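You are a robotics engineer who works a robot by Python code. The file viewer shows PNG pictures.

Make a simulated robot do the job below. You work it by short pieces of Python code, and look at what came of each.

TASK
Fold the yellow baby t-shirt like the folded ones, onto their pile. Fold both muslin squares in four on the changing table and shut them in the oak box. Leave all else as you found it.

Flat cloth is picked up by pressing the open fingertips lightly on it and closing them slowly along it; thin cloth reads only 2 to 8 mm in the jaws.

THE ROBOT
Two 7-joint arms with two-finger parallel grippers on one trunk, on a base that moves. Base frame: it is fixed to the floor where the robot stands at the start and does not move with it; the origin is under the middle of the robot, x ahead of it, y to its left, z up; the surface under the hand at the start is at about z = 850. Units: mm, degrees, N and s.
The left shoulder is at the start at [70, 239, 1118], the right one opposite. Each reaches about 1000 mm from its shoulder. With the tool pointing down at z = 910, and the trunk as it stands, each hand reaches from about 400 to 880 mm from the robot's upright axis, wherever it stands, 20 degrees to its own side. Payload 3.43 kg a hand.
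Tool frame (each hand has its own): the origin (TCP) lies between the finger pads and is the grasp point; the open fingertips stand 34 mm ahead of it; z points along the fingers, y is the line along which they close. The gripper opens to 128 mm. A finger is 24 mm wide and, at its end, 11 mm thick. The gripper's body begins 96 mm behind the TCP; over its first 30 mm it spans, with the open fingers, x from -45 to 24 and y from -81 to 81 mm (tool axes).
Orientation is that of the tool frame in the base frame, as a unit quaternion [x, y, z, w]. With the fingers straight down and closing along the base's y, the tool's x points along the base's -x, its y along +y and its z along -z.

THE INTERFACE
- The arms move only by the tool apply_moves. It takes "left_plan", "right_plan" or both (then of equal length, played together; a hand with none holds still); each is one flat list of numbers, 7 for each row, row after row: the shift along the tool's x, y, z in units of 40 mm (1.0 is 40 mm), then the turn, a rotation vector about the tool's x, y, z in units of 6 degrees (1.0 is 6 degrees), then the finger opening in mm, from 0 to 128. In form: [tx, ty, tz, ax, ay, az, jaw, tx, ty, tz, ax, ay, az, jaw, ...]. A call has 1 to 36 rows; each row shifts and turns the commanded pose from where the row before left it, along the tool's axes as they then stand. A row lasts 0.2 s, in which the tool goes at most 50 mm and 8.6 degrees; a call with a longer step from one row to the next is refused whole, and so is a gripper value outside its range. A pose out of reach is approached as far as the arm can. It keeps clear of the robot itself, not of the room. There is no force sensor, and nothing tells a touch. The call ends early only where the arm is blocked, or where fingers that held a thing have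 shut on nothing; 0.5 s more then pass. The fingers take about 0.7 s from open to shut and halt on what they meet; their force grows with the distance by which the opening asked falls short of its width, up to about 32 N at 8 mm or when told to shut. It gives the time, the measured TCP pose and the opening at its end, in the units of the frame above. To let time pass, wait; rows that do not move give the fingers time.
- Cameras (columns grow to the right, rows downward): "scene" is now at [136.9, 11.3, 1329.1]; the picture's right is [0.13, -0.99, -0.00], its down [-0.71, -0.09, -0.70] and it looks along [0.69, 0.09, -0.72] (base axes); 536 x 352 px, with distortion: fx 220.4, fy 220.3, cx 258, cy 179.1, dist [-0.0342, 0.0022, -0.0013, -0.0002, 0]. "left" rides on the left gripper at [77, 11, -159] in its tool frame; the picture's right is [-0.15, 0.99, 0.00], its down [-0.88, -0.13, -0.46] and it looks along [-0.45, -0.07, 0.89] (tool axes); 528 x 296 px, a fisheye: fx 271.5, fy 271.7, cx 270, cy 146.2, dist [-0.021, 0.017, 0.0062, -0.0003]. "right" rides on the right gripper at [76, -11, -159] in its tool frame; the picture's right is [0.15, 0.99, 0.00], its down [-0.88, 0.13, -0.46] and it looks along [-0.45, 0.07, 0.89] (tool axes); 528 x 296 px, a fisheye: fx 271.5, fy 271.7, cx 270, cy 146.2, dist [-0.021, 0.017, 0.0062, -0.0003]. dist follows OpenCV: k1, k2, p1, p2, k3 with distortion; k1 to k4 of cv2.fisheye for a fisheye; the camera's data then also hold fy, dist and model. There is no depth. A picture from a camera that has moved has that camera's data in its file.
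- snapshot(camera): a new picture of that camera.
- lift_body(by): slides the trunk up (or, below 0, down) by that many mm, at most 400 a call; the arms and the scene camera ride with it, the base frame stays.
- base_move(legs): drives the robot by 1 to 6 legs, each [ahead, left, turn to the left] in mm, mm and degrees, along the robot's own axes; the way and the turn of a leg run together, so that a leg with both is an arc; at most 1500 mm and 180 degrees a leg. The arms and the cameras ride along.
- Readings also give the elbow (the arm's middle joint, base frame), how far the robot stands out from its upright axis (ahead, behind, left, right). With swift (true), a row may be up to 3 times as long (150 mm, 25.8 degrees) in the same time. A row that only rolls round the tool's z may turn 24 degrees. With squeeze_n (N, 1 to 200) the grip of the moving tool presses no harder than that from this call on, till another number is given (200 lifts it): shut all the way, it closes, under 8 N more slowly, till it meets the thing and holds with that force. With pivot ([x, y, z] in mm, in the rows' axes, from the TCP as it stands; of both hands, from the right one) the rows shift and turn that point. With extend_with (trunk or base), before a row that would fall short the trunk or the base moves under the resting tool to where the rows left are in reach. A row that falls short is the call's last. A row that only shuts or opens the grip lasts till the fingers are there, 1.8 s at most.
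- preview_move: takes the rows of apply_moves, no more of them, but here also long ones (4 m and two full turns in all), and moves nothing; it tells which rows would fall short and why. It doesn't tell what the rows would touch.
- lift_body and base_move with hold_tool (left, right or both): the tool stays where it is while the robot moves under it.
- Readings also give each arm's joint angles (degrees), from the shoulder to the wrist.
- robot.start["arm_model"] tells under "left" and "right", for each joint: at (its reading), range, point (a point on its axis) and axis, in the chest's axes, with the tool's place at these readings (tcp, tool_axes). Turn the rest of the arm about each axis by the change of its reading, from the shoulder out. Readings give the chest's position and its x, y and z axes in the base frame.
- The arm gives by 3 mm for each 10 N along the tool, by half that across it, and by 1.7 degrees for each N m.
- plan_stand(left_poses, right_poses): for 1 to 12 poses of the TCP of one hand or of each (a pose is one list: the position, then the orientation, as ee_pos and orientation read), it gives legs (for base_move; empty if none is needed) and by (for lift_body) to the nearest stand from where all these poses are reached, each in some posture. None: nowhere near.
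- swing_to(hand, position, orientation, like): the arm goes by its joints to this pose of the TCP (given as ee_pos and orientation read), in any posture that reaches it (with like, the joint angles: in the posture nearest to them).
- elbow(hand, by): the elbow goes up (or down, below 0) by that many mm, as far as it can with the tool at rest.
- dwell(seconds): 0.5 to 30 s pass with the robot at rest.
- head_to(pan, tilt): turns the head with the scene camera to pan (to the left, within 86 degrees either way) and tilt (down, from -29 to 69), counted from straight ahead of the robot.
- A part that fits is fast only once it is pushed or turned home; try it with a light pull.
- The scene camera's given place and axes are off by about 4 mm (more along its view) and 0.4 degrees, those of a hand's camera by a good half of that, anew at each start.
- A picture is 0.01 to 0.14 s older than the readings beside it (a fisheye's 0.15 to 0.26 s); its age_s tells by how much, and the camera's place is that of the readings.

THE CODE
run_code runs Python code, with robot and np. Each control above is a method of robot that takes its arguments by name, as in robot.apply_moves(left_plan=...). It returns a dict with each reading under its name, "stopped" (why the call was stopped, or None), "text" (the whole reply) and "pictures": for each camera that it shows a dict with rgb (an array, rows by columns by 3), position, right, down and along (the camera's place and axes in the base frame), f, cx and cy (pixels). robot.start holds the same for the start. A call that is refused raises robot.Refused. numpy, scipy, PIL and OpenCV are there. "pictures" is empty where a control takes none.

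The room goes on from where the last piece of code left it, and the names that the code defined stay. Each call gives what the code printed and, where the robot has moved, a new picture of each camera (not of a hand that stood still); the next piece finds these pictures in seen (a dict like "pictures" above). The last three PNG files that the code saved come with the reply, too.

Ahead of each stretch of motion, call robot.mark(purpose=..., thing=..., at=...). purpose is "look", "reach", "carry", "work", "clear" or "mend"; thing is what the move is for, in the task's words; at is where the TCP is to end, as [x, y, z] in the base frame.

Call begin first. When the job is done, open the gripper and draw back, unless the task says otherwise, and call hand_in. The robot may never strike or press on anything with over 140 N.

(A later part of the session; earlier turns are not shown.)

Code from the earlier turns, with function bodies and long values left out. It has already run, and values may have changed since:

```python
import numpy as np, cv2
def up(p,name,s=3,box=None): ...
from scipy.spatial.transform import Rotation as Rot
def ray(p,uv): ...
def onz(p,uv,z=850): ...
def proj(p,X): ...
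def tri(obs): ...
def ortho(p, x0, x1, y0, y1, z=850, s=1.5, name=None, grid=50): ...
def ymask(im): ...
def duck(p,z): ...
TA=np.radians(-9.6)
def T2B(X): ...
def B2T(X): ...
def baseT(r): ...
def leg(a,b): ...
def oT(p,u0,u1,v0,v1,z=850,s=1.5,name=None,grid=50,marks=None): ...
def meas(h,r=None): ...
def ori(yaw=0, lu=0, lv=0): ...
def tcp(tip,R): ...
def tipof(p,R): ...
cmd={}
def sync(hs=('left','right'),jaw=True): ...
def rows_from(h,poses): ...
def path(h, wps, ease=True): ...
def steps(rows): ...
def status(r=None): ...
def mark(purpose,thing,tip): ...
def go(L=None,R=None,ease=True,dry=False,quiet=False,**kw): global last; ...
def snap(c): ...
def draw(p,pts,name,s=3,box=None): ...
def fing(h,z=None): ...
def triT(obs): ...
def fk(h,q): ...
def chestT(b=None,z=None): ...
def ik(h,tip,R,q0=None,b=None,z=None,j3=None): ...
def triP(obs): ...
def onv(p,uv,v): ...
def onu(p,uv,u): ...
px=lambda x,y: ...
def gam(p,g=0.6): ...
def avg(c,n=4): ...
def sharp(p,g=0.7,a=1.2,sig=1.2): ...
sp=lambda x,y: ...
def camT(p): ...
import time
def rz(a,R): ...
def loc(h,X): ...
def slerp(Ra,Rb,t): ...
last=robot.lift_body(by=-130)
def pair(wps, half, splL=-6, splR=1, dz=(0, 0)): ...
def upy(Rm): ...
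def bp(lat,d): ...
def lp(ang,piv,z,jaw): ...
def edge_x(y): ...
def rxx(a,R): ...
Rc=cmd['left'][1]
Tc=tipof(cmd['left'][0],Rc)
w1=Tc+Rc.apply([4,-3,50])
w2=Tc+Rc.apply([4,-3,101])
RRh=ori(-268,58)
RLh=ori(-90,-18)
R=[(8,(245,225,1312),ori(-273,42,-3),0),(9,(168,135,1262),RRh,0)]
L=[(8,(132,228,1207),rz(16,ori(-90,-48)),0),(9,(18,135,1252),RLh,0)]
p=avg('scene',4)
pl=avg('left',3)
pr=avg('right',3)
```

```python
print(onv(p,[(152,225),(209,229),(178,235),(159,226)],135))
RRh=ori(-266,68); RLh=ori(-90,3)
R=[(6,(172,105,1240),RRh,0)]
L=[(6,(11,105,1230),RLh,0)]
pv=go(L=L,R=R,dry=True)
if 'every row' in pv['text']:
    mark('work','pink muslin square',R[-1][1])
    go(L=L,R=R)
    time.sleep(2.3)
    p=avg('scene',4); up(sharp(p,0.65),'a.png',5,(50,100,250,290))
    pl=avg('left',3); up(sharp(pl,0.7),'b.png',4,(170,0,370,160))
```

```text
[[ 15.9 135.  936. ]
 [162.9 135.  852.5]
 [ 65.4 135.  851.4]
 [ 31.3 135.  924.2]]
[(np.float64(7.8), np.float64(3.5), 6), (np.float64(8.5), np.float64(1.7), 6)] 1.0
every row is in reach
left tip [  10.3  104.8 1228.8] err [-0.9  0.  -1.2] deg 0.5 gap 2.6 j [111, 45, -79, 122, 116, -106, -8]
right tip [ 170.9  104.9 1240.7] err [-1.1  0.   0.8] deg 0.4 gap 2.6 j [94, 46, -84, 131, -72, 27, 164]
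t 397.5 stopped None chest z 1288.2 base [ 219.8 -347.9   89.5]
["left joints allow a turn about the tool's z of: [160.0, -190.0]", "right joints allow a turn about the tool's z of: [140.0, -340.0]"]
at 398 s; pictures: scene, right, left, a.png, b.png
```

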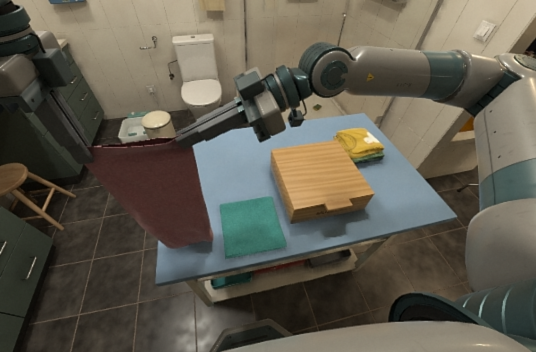

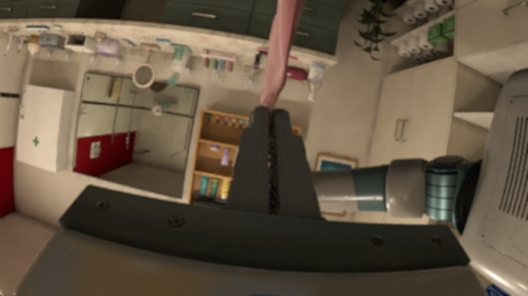

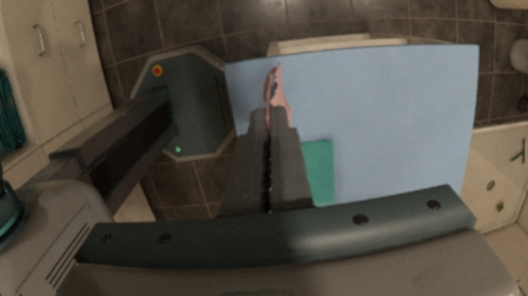

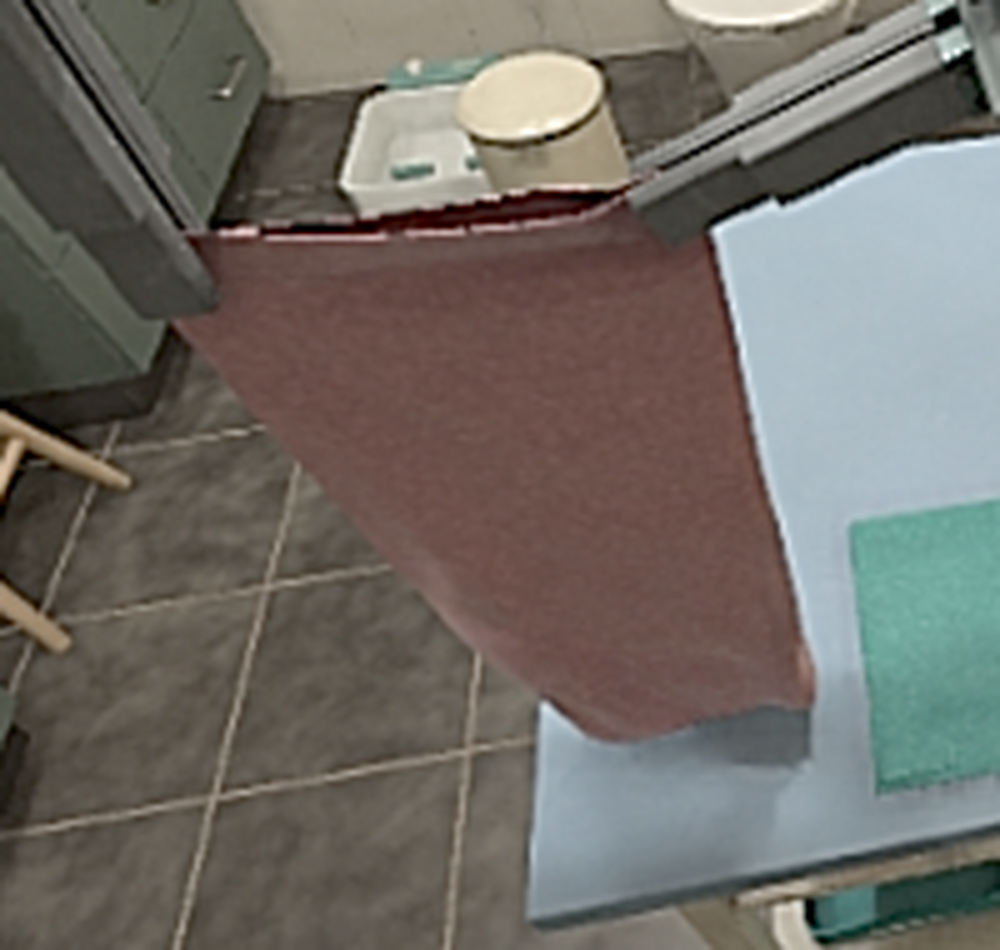

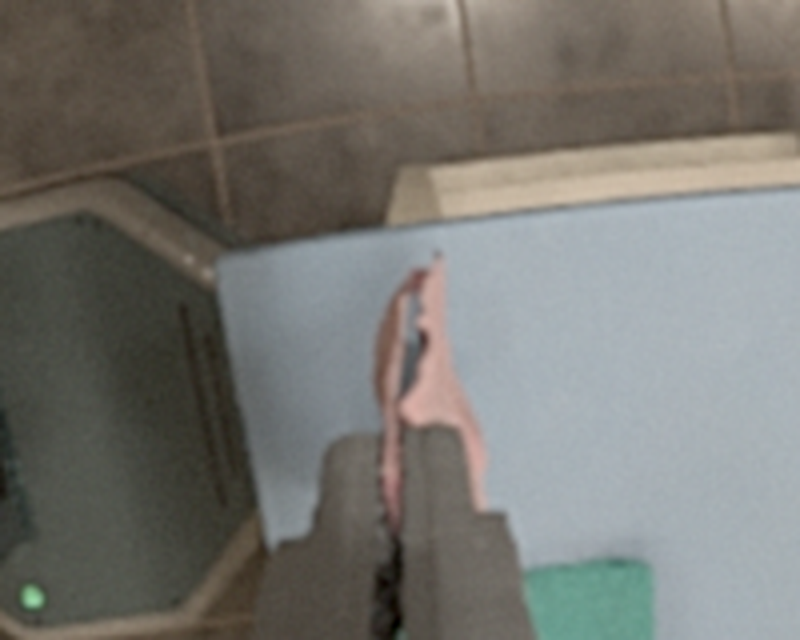

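```python
RR3=ori(-264,66); RL3=ori(-90,2,-5)
L=[(3,(11,130,1208),RLh,0),(15,(11,392,1012),RL3,0)]
R=[(3,(172,130,1218),RRh,0),(15,(172,392,1021),RR3,0)]
pv=go(L=L,R=R,dry=True)
if 'every row' in pv['text']:
    mark('work','pink muslin square',R[-1][1])
    go(L=L,R=R)
    p=avg('scene',4); up(sharp(p,0.8),'a.png',6,(120,110,290,270))
    oT(p,-50,330,50,480,852,2.2,'b.png',grid=25)
```

```text
[(np.float64(29.6), np.float64(0.3), 18), (np.float64(29.8), np.float64(0.2), 18)] 1.0
every row is in reach
left tip [  11.3  390.7 1009.2] err [ 0.1 -1.  -2.7] deg 0.8 gap 2.6 j [90, 31, -92, 78, 86, -87, -43]
right tip [ 171.4  391.2 1020.3] err [-0.6 -0.6 -0.7] deg 0.5 gap 2.6 j [69, 23, -72, 64, -51, 56, 101]
t 402.8 stopped None chest z 1288.3 base [ 219.8 -347.9   89.5]
["left joints allow a turn about the tool's z of: [120.0, -210.0]", "right joints allow a turn about the tool's z of: [120.0, -280.0]"]
at 403 s; pictures: scene, right, left, a.png, b.png
```

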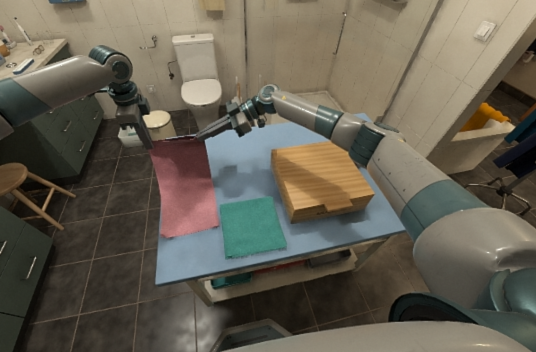

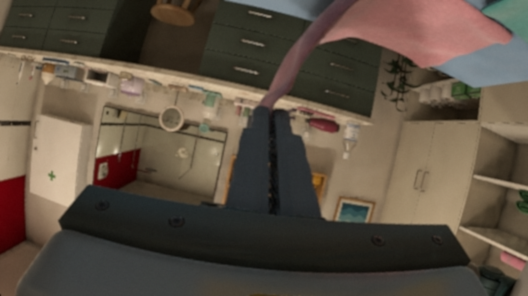

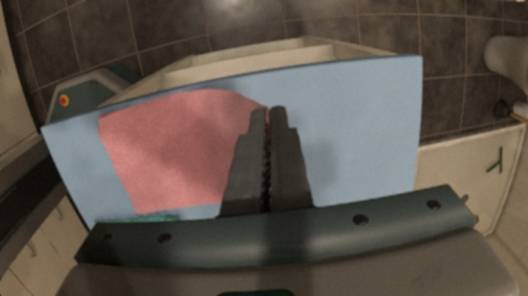

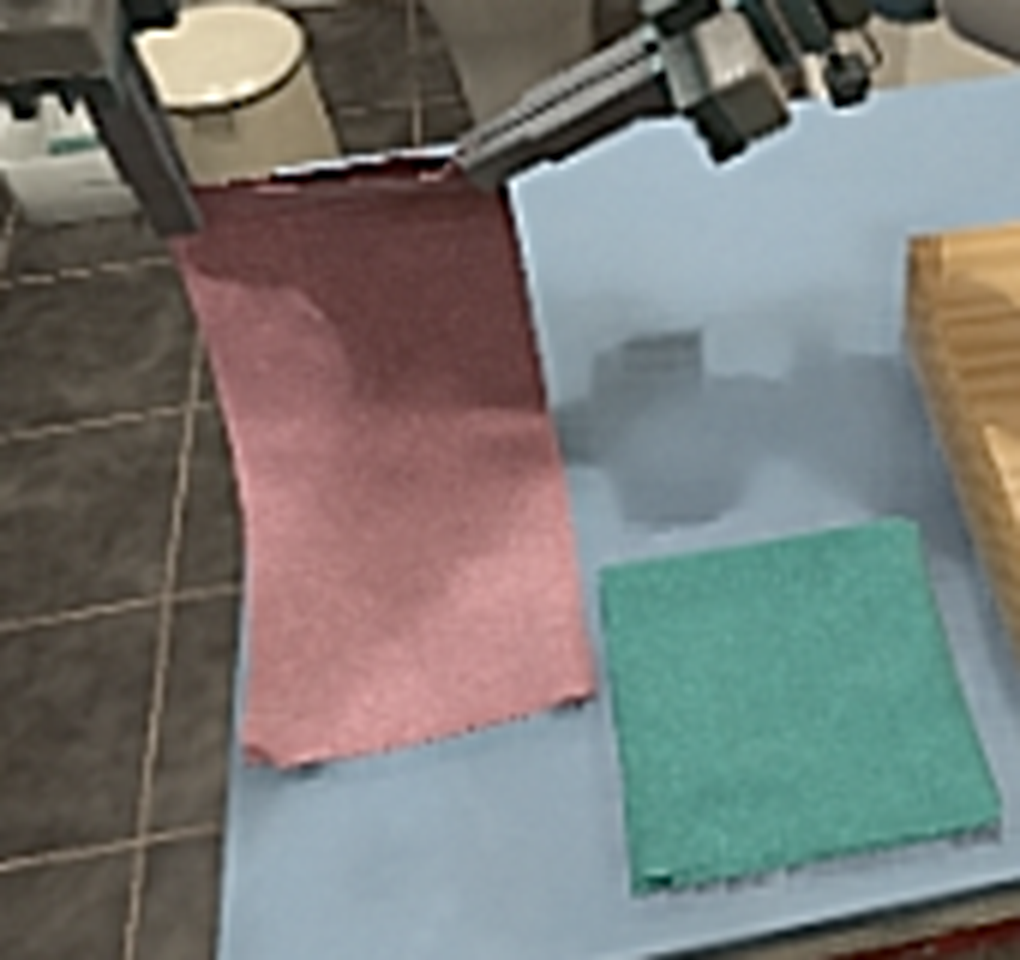

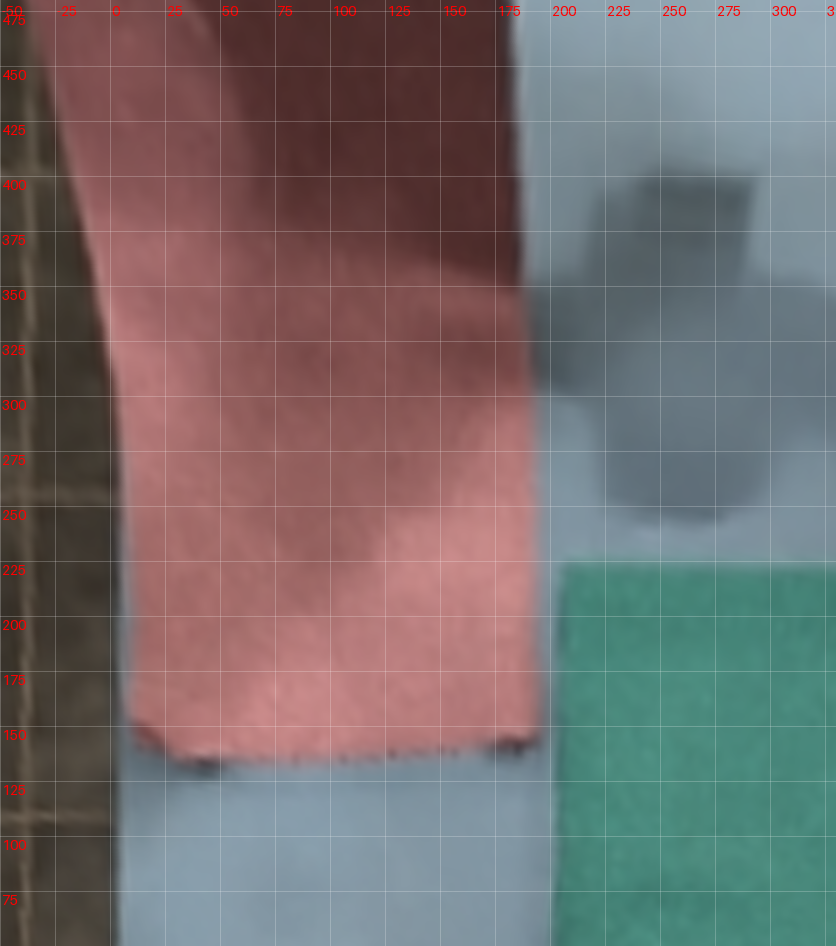

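```python
pl=avg('left',6); p=avg('scene',8)
up(sharp(pl,1.0),'a.png',9,(75,80,185,170))
up(sharp(p,1.0),'b.png',16,(150,215,200,250))
oT(sharp(pl,1.0),-20,220,110,340,853,3.5,'c.png',grid=20)
```

```text
at 403 s; pictures: a.png, b.png, c.png
```

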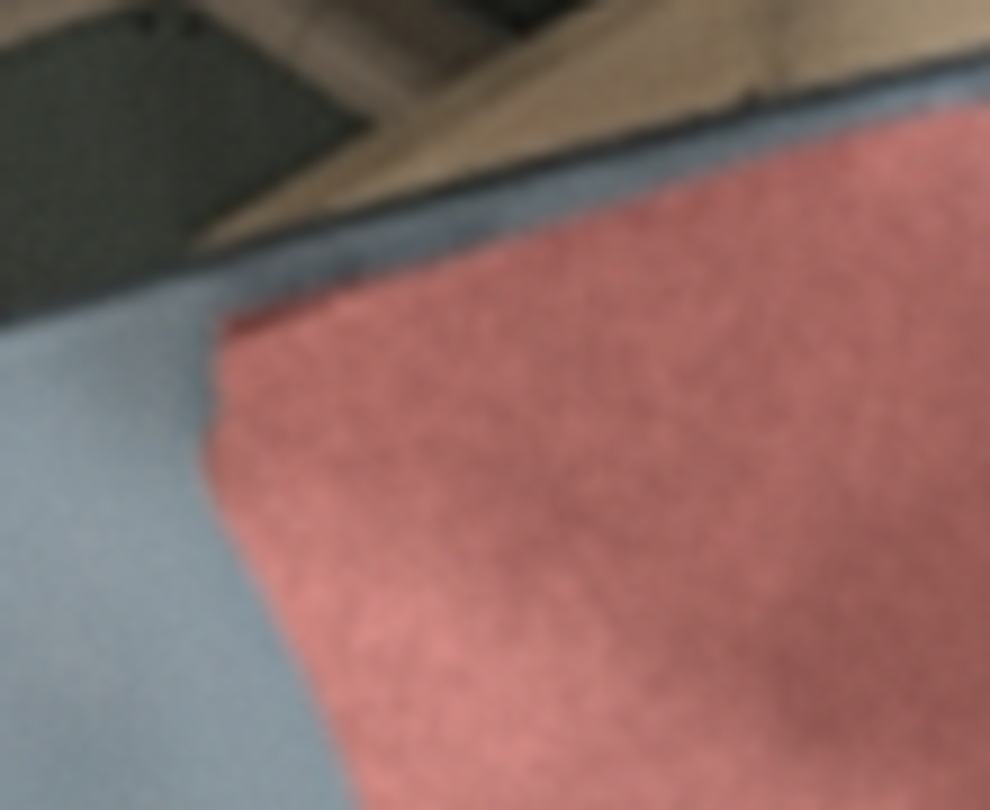

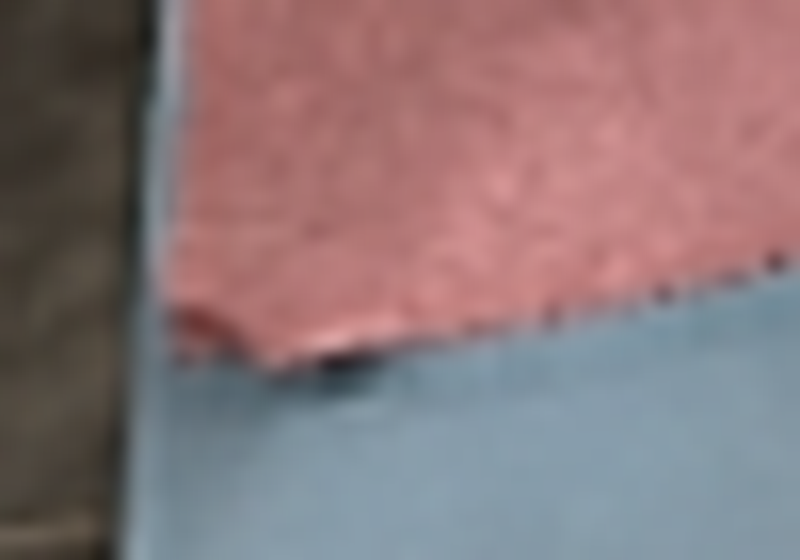

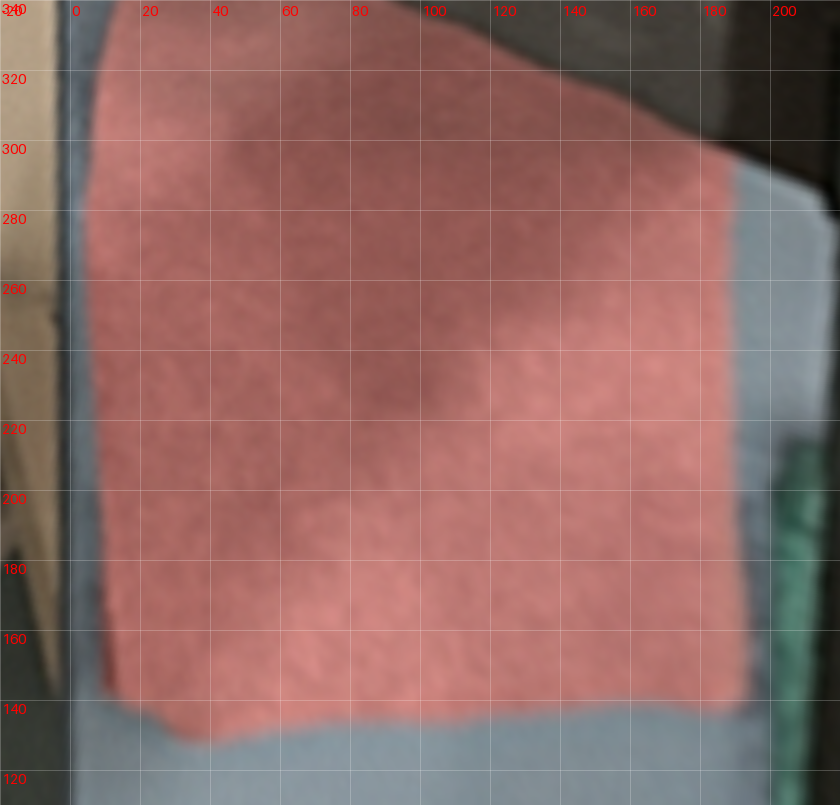

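```python
RLf=ori(-90,-8,-36); RRf=ori(-180,44)
L=[(4,(12,328,1003),slerp(RL3,RLf,0.25),0),(6,(15,245,947),slerp(RL3,RLf,0.62),0),(7,(17,158,872),RLf,0)]
R=[(4,(172,326,1011),slerp(RR3,RRf,0.25),0),(6,(172,240,951),slerp(RR3,RRf,0.62),0),(7,(172,149,872),RRf,0)]
pv=go(L=L,R=R,dry=True)
if 'every row' in pv['text']:
    mark('work','pink muslin square',R[-1][1])
    go(L=L,R=R)
    p=avg('scene',4); up(sharp(p,0.9),'a.png',7,(130,150,270,270))
    oT(p,-50,280,80,380,855,3,'b.png',grid=25)
    pr=avg('right',4); up(sharp(pr,0.9),'c.png',3,(100,0,450,220))
```

```text
[(np.float64(22.8), np.float64(2.0), 17), (np.float64(22.7), np.float64(5.4), 17)] 1.0
every row is in reach
left tip [ 16.8 155.6 870.8] err [-0.5 -2.2 -1.1] deg 0.6 gap 2.6 j [63, 56, -101, 140, 17, -74, 7]
right tip [172.8 147.  871.6] err [ 0.7 -1.8 -0.3] deg 0.6 gap 2.2 j [62, 34, -89, 112, -105, 43, 72]
t 406.8 stopped None chest z 1287.8 base [ 219.8 -347.9   89.5]
["left joints allow a turn about the tool's z of: [210.0, -270.0]", "right joints allow a turn about the tool's z of: [110.0, -320.0]"]
at 407 s; pictures: scene, right, left, a.png, b.png, c.png
```

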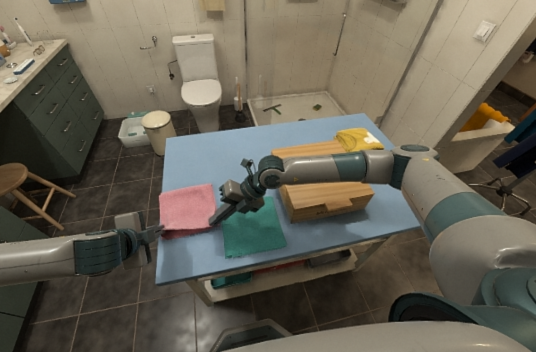

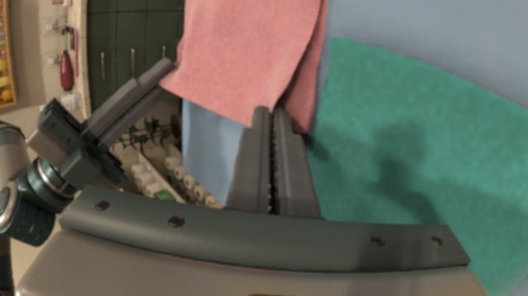

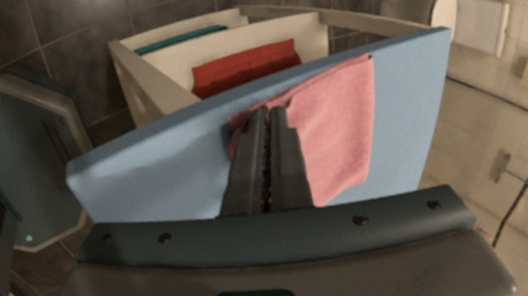

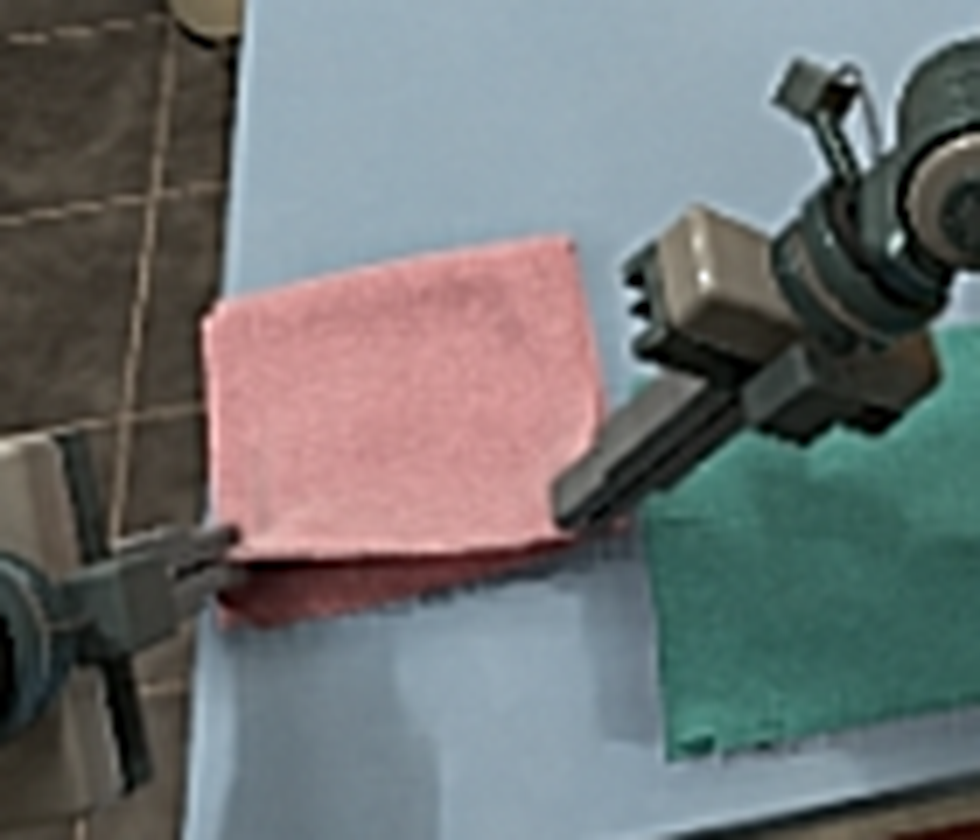

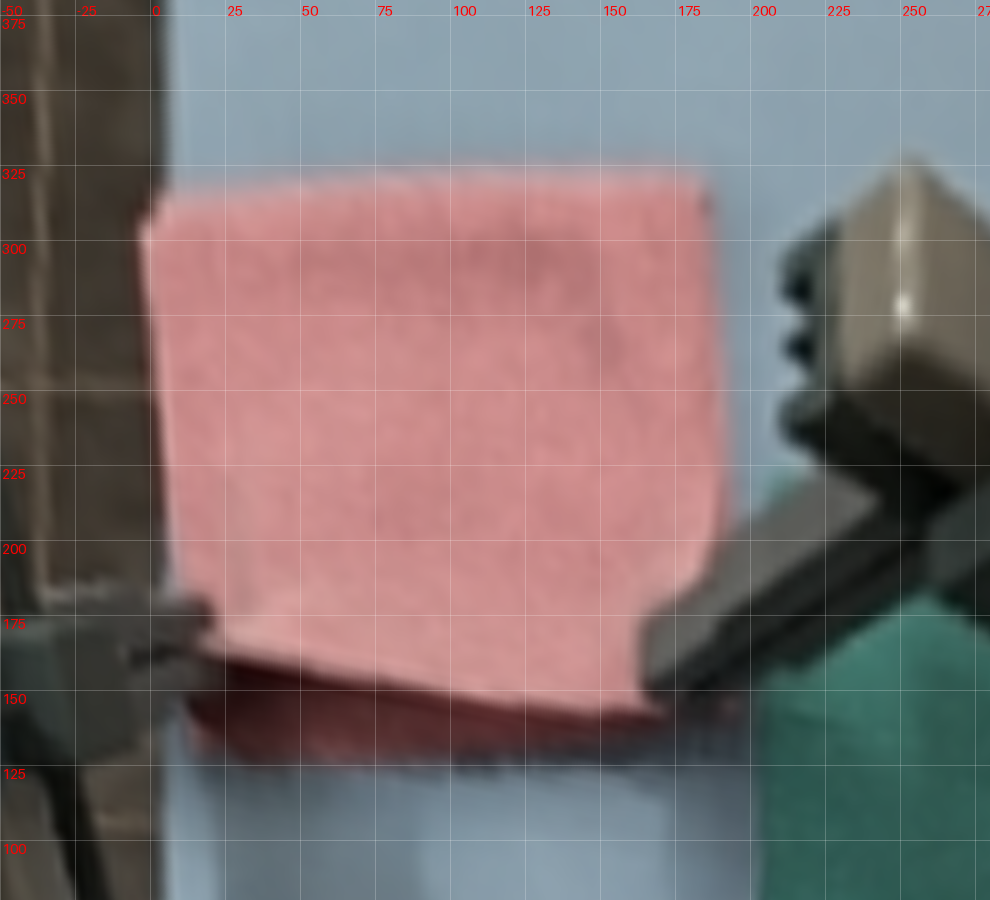

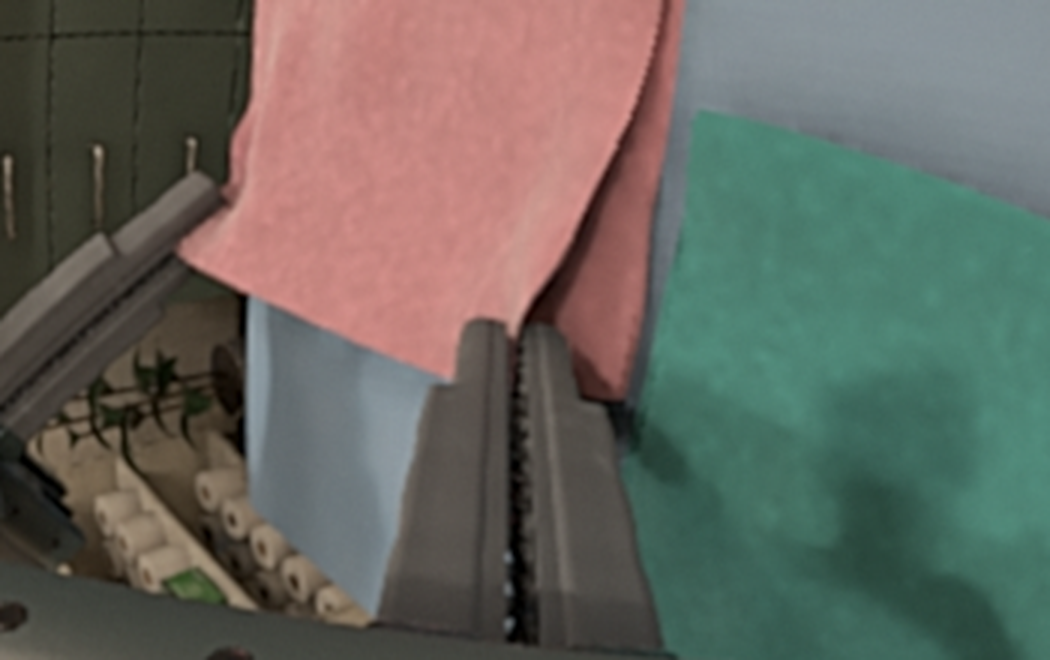

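```python
pL=np.array([17,156,870.]); pR=np.array([173,149,870.])
RT0=ori(-90,0,-80)
print(ik('right',(555,25,945),RT0,q0=[40,30,-70,130,0,-50,0]),ik('right',(555,25,945),RT0))
LL=[(3,pL+8*upy(RLf),None,18),(4,pL+8*upy(RLf)+[-4,-32,22],None,18),(8,(70,170,1000),ori(-90,-15,-10),40),(10,(150,215,1010),ori(-90,-12,0),46)]
RR_=[(3,pR+8*upy(RRf),None,18),(4,pR+8*upy(RRf)+[36,0,26],None,18),(8,(370,90,1010),ori(-140,20,-30),34),(10,(550,25,960),RT0,36)]
pv=go(L=LL,R=RR_,dry=True)
```

```text
([-10, 72, -70, 144, -73, -78, 197], 0.0, [859.0, -299.0, 1128.0]) ([121, 147, -147, 144, -117, 22, -105], 93.6, [706.0, -567.0, 1082.0])
[(np.float64(20.9), np.float64(3.4), 25), (np.float64(30.7), np.float64(8.0), 25)] 1.0
left hand would fall short: row 7 (row 7: joint 4 at its end (1 is at the shoulder); short by 10.0 mm and 0.0 degrees; another posture of the arm reaches the last pose; with extend_with the robot looks for a place from which the rows are in reach)
right hand would fall short: row 13, 14, 15, 16, 17, 18, 19, 20, 21, 22, 23, 24, 25 (row 13: joint 4 at its end (1 is at the shoulder); short by 11.0 mm and 3.0 degrees; the last pose is in reach with the trunk moved by 50.0 mm; with extend_with the robot looks for a place from which the rows are in reach)
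at 407 s; pictures: scene
```

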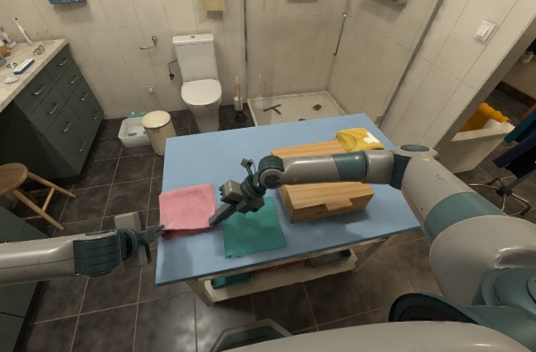

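```python
def axesR(z,y):
    z=np.array(z,float); z/=np.linalg.norm(z); y=np.array(y,float); y-=z*(y@z); y/=np.linalg.norm(y)
    return Rot.from_matrix(np.c_[np.cross(y,z),y,z])
for ang in (35,45):
    a=np.radians(ang); RT=axesR([-np.sin(a),np.cos(a),-0.1],[0,0,-1])
    q=last['right_joint angles']; print('ang',ang)
    print(ik('right',(600,40,945),RT,q0=[40,50,-85,125,-150,40,120]),ik('right',(600,40,945),RT,q0=[40,50,-85,125,-10,-40,0]))
    for th,hp in ((0,0),(30,20),(60,42),(90,64),(108,78)):
        t=np.radians(th); tip=(565,368-282*np.cos(t),932+282*np.sin(t))
        r=ik('right',tip,rxx(-hp,RT),q0=q if th else [40,50,-85,125,-150,40,120]); q=r[0]; print(th,r)
```

```text
ang 35
Traceback (most recent call last):
  File "code28", line 17, in ik
    c,Rc=chestT(b,z); p=Rc.T@(tcp(tip,R)-c); Rm=Rc.T@R.as_matrix()
         ~~~~~~^^^^^
  File "code28", line 12, in chestT
    b=baseT(last) if b is None else b; z=z or last['chest position'][2]
      ~~~~~^^^^^^
  File "code9", line 11, in baseT
    x,y,h=r['robot x, y, heading']; q=B2T([x,y,0]); return np.array([q[0],q[1],h-np.degrees(TA)])
                                      ~~~^^^^^^^^^
  File "code9", line 5, in B2T
    def B2T(X): return (np.array(X,float)-TO)@RT
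                       ~~~~~~~~~~~~~~~~~~~~~~^~~
ValueError: matmul: Input operand 1 does not have enough dimensions (has 0, gufunc core with signature (n?,k),(k,m?)->(n?,m?) requires 1)
at 407 s; pictures: none, as the robot has not moved
```

```python
RT=Rot.from_euler('z',TA).as_matrix()
print(np.degrees(TA),baseT(last).round(1)); status()
for ang in (35,45):
    a=np.radians(ang); QT=axesR([-np.sin(a),np.cos(a),-0.1],[0,0,-1])
    print('ang',ang)
    print(ik('right',(600,40,945),QT,q0=[40,50,-85,125,-150,40,120]),ik('right',(600,40,945),QT,q0=[40,50,-85,125,-10,-40,0]))
    for th,hp in ((0,0),(30,20),(60,42),(90,64),(108,78)):
        t=np.radians(th); tip=(565,368-282*np.cos(t),932+282*np.sin(t))
        r=ik('right',tip,rxx(-hp,QT),q0=qq if th else [40,50,-85,125,-150,40,120]); qq=r[0]; print(th,r)
```

```text
-9.6 [ 219.8 -347.9   89.5]
left tip [ 16.8 155.6 870.8] err [-0.5 -2.2 -1.1] deg 0.6 gap 2.6 j [63, 56, -101, 140, 17, -74, 7]
right tip [172.8 147.  871.6] err [ 0.7 -1.8 -0.3] deg 0.6 gap 2.2 j [62, 34, -89, 112, -105, 43, 72]
t 406.8 stopped None chest z 1287.8 base [ 219.8 -347.9   89.5]
ang 35
([13, 91, -85, 120, -114, -54, 73], 0.0, [889.0, -277.0, 1266.0]) ([13, 91, -85, 120, -114, -54, 73], 0.0, [889.0, -277.0, 1266.0])
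0 ([19, 85, -85, 120, -108, -47, 68], 0.0, [885.0, -259.0, 1226.0])
30 ([55, 102, -85, 137, -83, -3, 78], 0.0, [886.0, -328.0, 1322.0])
60 ([94, 84, -85, 120, -73, 47, 104], 0.0, [884.0, -210.0, 1296.0])
90 ([100, 56, -85, 76, -60, 76, 100], 0.0, [799.0, -22.0, 1338.0])
108 ([100, 23, -85, 10, -62, 102, 78], 3.6, [604.0, 117.0, 1362.0])
ang 45
([18, 92, -85, 114, -130, -53, 89], 0.0, [890.0, -276.0, 1269.0]) ([18, 92, -85, 114, -130, -53, 89], 0.0, [890.0, -276.0, 1269.0])
0 ([24, 86, -85, 114, -127, -45, 88], 0.0, [885.0, -256.0, 1231.0])
30 ([40, 100, -71, 129, -164, -17, 159], 0.1, [887.0, -308.0, 1331.0])
60 ([-27, 147, -22, 112, -122, -50, 165], 0.0, [706.0, -98.0, 1590.0])
90 ([-46, 147, 5, 69, -157, -67, 226], 0.0, [694.0, -1.0, 1516.0])
108 ([-65, 147, 24, 41, -164, -80, 244], 41.7, [686.0, 62.0, 1415.0])
at 407 s; pictures: none, as the robot has not moved
```

```python
for bu in (220,330):
  for ang in (-30,-45):
    for ys in (1,-1):
        a=np.radians(ang); QT=axesR([-np.sin(a),np.cos(a),-0.12],[0,0,ys])
        print('base',bu,'ang',ang,'cam dir',QT.apply([1,0,0]).round(1))
        qq=[55,30,-70,110,20,-60,0 if QT.apply([1,0,0])[0]<0 else 170]
        for th,hp in ((0,0),(30,18),(60,38),(90,58),(108,70)):
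            t=np.radians(th); tip=(535,368-282*np.cos(t),932+282*np.sin(t))
            r=ik('left',tip,rxx(-hp,QT),q0=qq,b=np.array([bu,-348,89.5]),j3=-70); qq=r[0]; print('  ',th,r)
```

```text
base 220 ang -30 cam dir [-0.9  0.5  0. ]
   0 ([1, -11, -70, 100, -62, -48, -36], 0.0, [94.0, -257.0, 874.0])
   30 ([27, -19, -70, 115, -25, -89, -45], 0.0, [155.0, -88.0, 943.0])
   60 ([78, -11, -70, 101, 35, -90, -8], 0.0, [96.0, 130.0, 1213.0])
   90 ([94, -13, -70, 57, 73, -72, -31], 0.0, [111.0, 131.0, 1328.0])
   108 ([100, -23, -89, 17, 111, -64, -57], 31.7, [182.0, 96.0, 1360.0])
base 220 ang -30 cam dir [ 0.9 -0.5 -0. ]
   0 ([1, -11, -70, 100, -62, -48, 144], 0.0, [94.0, -257.0, 874.0])
   30 ([27, -19, -70, 115, -25, -89, 135], 0.0, [155.0, -89.0, 943.0])
   60 ([78, -11, -70, 101, 35, -90, 172], 0.0, [96.0, 130.0, 1213.0])
   90 ([94, -13, -70, 57, 73, -72, 149], 0.0, [110.0, 131.0, 1328.0])
   108 ([100, -23, -89, 17, 111, -64, 123], 31.6, [182.0, 96.0, 1360.0])
base 220 ang -45 cam dir [-0.7  0.7  0. ]
   0 ([9, -3, -70, 106, -39, -40, -47], 0.0, [36.0, -201.0, 869.0])
   30 ([35, -9, -70, 120, -6, -78, -40], 0.0, [80.0, -26.0, 954.0])
   60 ([75, -3, -70, 105, 39, -71, -13], 0.0, [35.0, 138.0, 1190.0])
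   90 ([89, -6, -70, 64, 81, -59, -38], 0.0, [58.0, 146.0, 1295.0])
   108 ([96, -23, -70, 10, 107, -64, -72], 17.0, [181.0, 100.0, 1341.0])
base 220 ang -45 cam dir [ 0.7 -0.7 -0. ]
   0 ([9, -3, -70, 106, -39, -40, 133], 0.0, [36.0, -201.0, 869.0])
   30 ([35, -9, -70, 120, -6, -78, 140], 0.0, [80.0, -26.0, 954.0])
   60 ([75, -3, -70, 105, 39, -71, 167], 0.0, [35.0, 138.0, 1190.0])
   90 ([89, -6, -70, 64, 81, -59, 142], 0.0, [58.0, 146.0, 1295.0])
   108 ([96, -23, -70, 10, 107, -64, 108], 17.0, [181.0, 100.0, 1341.0])
base 330 ang -30 cam dir [-0.9  0.5  0. ]
   0 ([2, 4, -70, 116, -55, -51, -38], 0.0, [96.0, -248.0, 860.0])
   30 ([32, -6, -70, 132, -18, -97, -42], 0.0, [167.0, -45.0, 935.0])
   60 ([79, 4, -70, 117, 41, -90, -5], 0.0, [98.0, 147.0, 1220.0])
   90 ([92, 3, -70, 76, 75, -74, -27], 0.0, [106.0, 152.0, 1315.0])
   108 ([98, -14, -70, 23, 93, -77, -60], 0.0, [228.0, 125.0, 1355.0])
base 330 ang -30 cam dir [ 0.9 -0.5 -0. ]
   0 ([2, 4, -70, 116, -55, -51, 142], 0.0, [96.0, -248.0, 860.0])
   30 ([31, -6, -70, 132, -18, -97, 138], 0.0, [167.0, -45.0, 934.0])
   60 ([79, 4, -70, 117, 41, -90, 175], 0.0, [98.0, 147.0, 1220.0])
   90 ([92, 3, -70, 76, 75, -74, 153], 0.0, [106.0, 152.0, 1315.0])
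   108 ([98, -14, -70, 23, 93, -77, 120], 0.0, [227.0, 125.0, 1355.0])
base 330 ang -45 cam dir [-0.7  0.7  0. ]
   0 ([10, 12, -70, 120, -36, -41, -44], 0.0, [32.0, -192.0, 872.0])
   30 ([39, 6, -70, 135, 0, -80, -35], 0.0, [77.0, 3.0, 962.0])
   60 ([76, 13, -70, 119, 44, -70, -12], 0.0, [32.0, 139.0, 1200.0])
   90 ([88, 9, -70, 79, 84, -60, -37], 0.0, [58.0, 151.0, 1286.0])
   108 ([92, -5, -70, 36, 105, -69, -64], 0.0, [161.0, 146.0, 1319.0])
base 330 ang -45 cam dir [ 0.7 -0.7 -0. ]
   0 ([10, 12, -70, 120, -36, -41, 136], 0.0, [32.0, -192.0, 872.0])
   30 ([39, 6, -70, 135, 0, -80, 145], 0.0, [77.0, 2.0, 962.0])
   60 ([76, 13, -70, 119, 44, -70, 168], 0.0, [32.0, 139.0, 1200.0])
   90 ([88, 9, -70, 79, 84, -60, 143], 0.0, [58.0, 151.0, 1286.0])
   108 ([92, -5, -70, 36, 105, -68, 116], 0.0, [161.0, 146.0, 1319.0])
at 407 s; pictures: none, as the robot has not moved
```

```python
LL=[(3,pL+8*upy(RLf),None,18),(4,pL+8*upy(RLf)+[-8,-30,20],ori(-90,-16,-24),18),(8,(60,180,990),ori(-90,-25,-3),40),(9,(150,260,1000),ori(-90,-35,0),46)]
RR_=[(3,pR+8*upy(RRf),None,18),(4,pR+8*upy(RRf)+[36,0,26],None,18),(8,(380,115,1010),ori(-180,20,0),70),(9,(555,85,1000),ori(-180,0,0),108)]
pv=go(L=LL,R=RR_,dry=True)
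if 'every row' in pv['text']:
    mark('clear','pink muslin square',(209,149,900))
    go(L=LL,R=RR_)
    p=avg('scene',4); up(sharp(p,0.9),'a.png',5,(140,120,400,280))
    pr=avg('right',4); up(sharp(pr,0.9),'b.png',2.4)
    pl=avg('left',4); up(sharp(pl,0.9),'c.png',2.4)
```

```text
[(np.float64(19.2), np.float64(3.6), 24), (np.float64(30.5), np.float64(3.0), 24)] 1.0
every row is in reach
left tip [149.2 258.6 999.3] err [-0.9 -1.2 -0.8] deg 0.5 gap 45.9 j [82, 43, -89, 102, 104, -57, -37]
right tip [ 555.4   85.6 1001.8] err [0.4 0.8 1.8] deg 0.3 gap 107.7 j [89, 67, -91, 133, -92, 88, 66]
t 413.2 stopped None chest z 1289.1 base [ 219.8 -347.9   89.5]
["left joints allow a turn about the tool's z of: [130.0, -250.0]", "right joints allow a turn about the tool's z of: [100.0, -230.0]"]
at 413 s; pictures: scene, right, left, a.png, b.png, c.png
```

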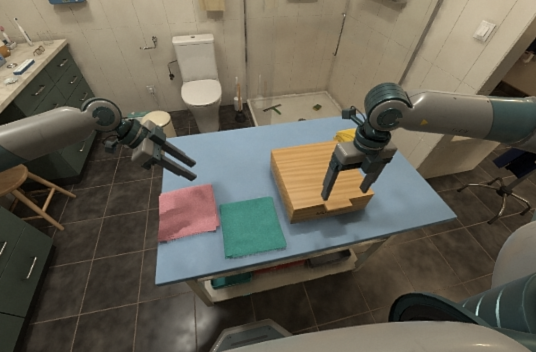

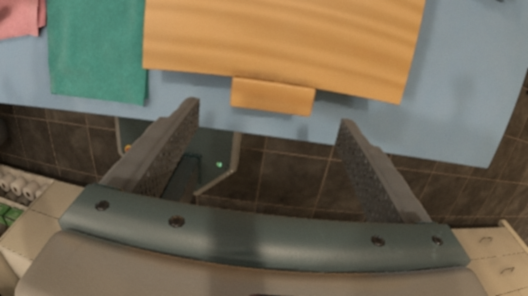

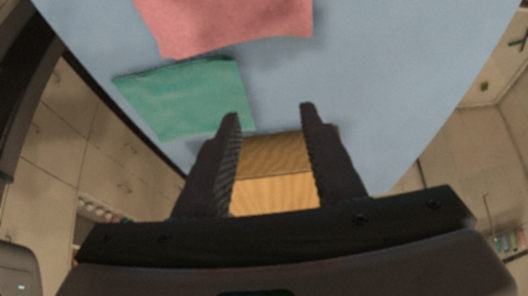

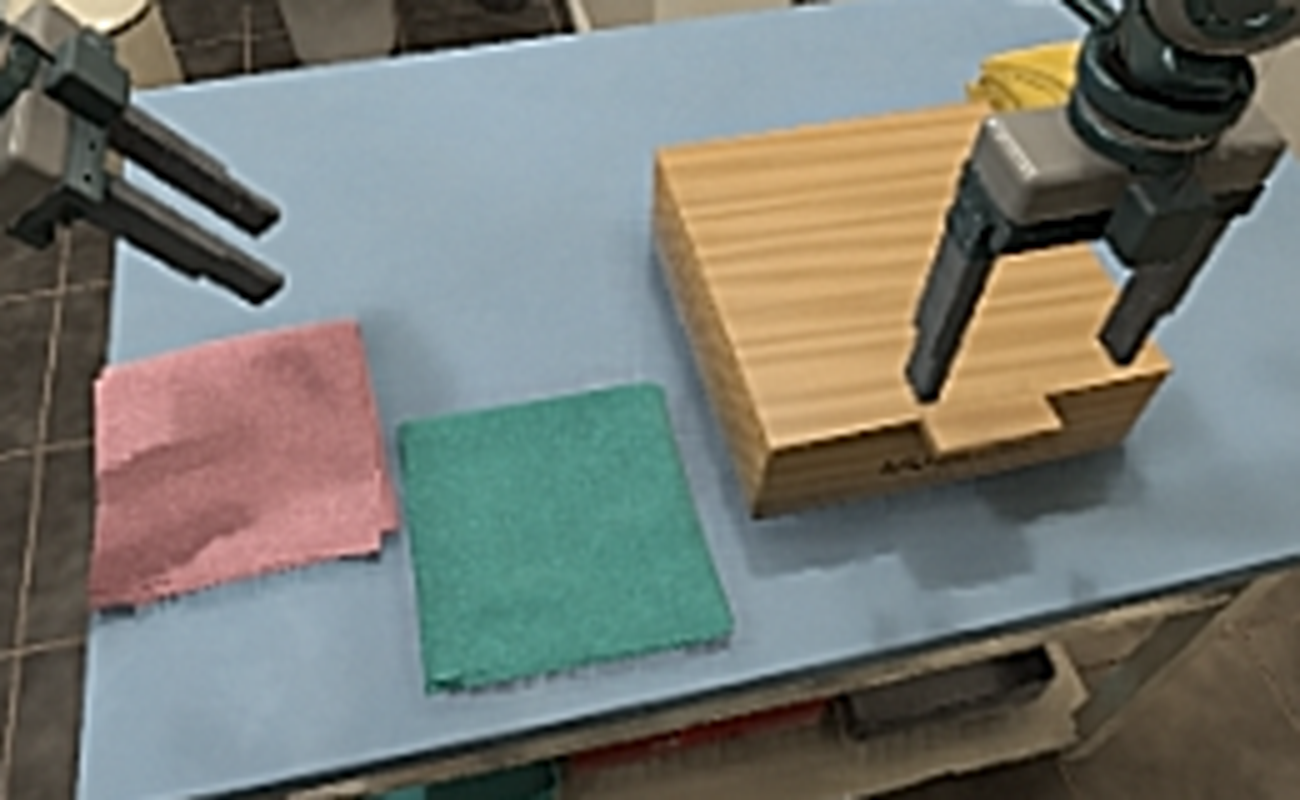

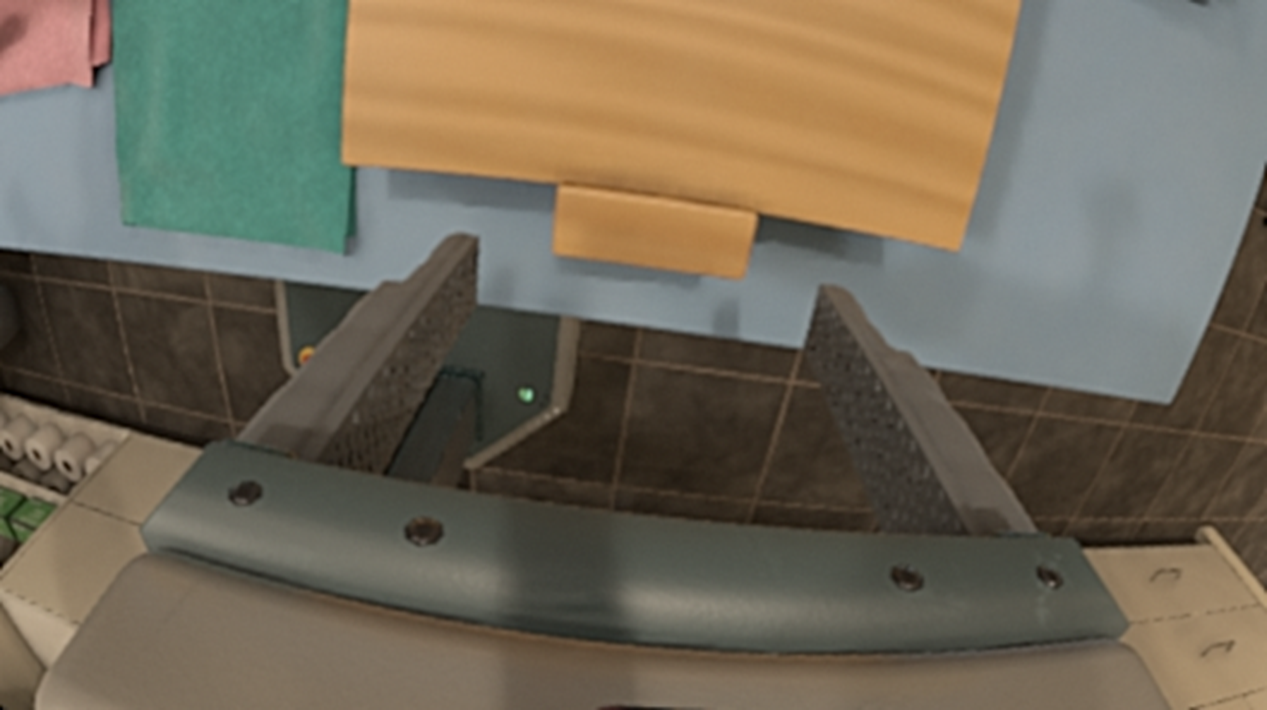

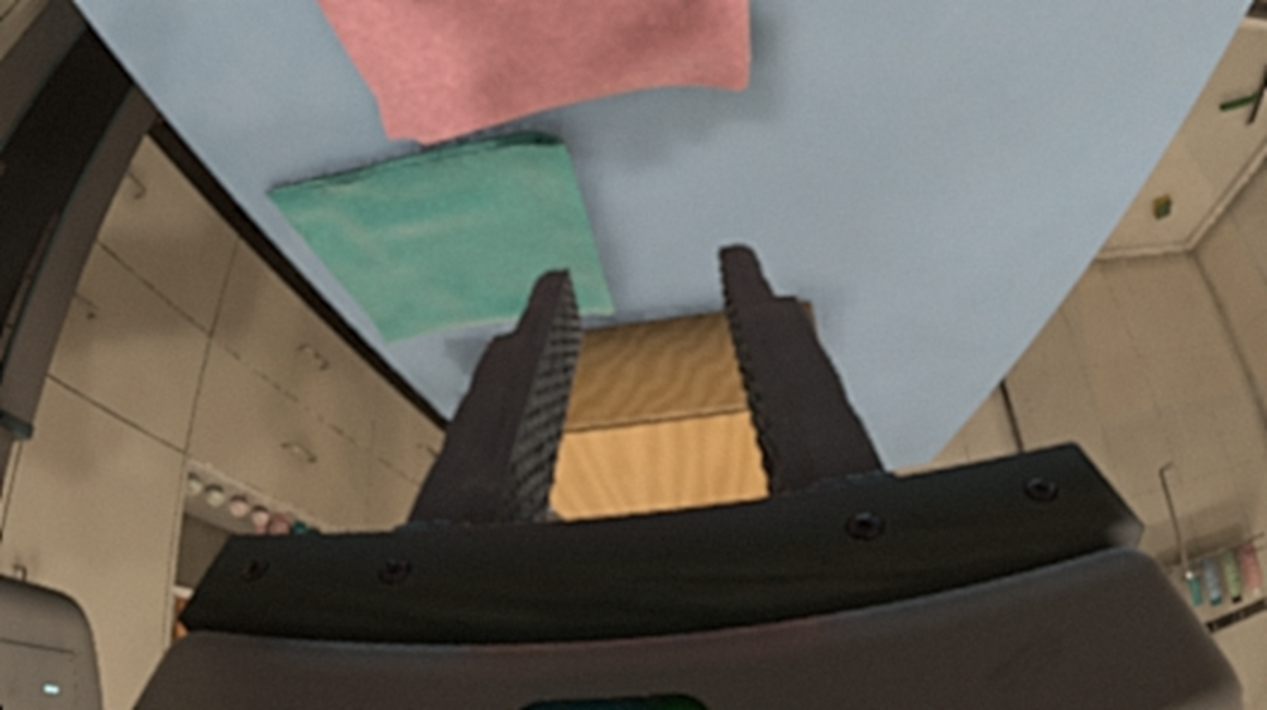

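```python
p=avg('scene',8); pr=avg('right',6)
up(sharp(p,0.8),'a.png',12,(280,180,385,232))
up(sharp(pr,1.0),'b.png',9,(215,60,335,130))
for n,a,b in [('tabFL',(328,209.8),(230.5,105.5)),('tabFR',(352,204.7),(309.7,115)),('lidFL',(293.3,209),(142.5,67.5)),('lidFR',(373.6,193.7),(400,103.5)),('tabBL',(324,203.5),(233,77)),('tabBR',(348.5,198.7),(315.5,88.5))]:
    X,e=triP([(p,a),(pr,b)]); print(n,X,np.round(e,1).tolist(),onz(camT(pr),[b],938).round(1))
print(onz(camT(p),[(270.7,150),(337,140.5),(293.3,209),(373.6,193.7)],938).round(0))
oT(p,-30,420,0,360,858,2.4,'c.png',grid=25)
```

```text
tabFL [517.7  72.7 946. ] [[-0.2, -0.1], [0.5, 0.5]] [[516.3  70.3 938. ]]
tabFR [596.2  74.1 944.5] [[-0.2, -0.0], [0.5, 0.3]] [[597.   72.1 938. ]]
lidFL [421.5 100.9 940.3] [[-0.3, -0.2], [0.6, 0.6]] [[419.7 101.  938. ]]
lidFR [693.2 102.4 934.1] [[0.6, -0.2], [-1.2, -0.8]] [[692.8 102.7 938. ]]
tabBL [517.3  99.5 940.3] [[-0.5, -0.2], [1.2, 1.1]] [[515.8  99.9 938. ]]
tabBR [598.5  99.9 939. ] [[-0.6, -0.0], [1.4, 1.1]] [[597.1 100.6 938. ]]
[[422. 363. 938.]
 [687. 361. 938.]
 [423. 101. 938.]
 [688. 100. 938.]]
at 413 s; pictures: a.png, b.png, c.png
```

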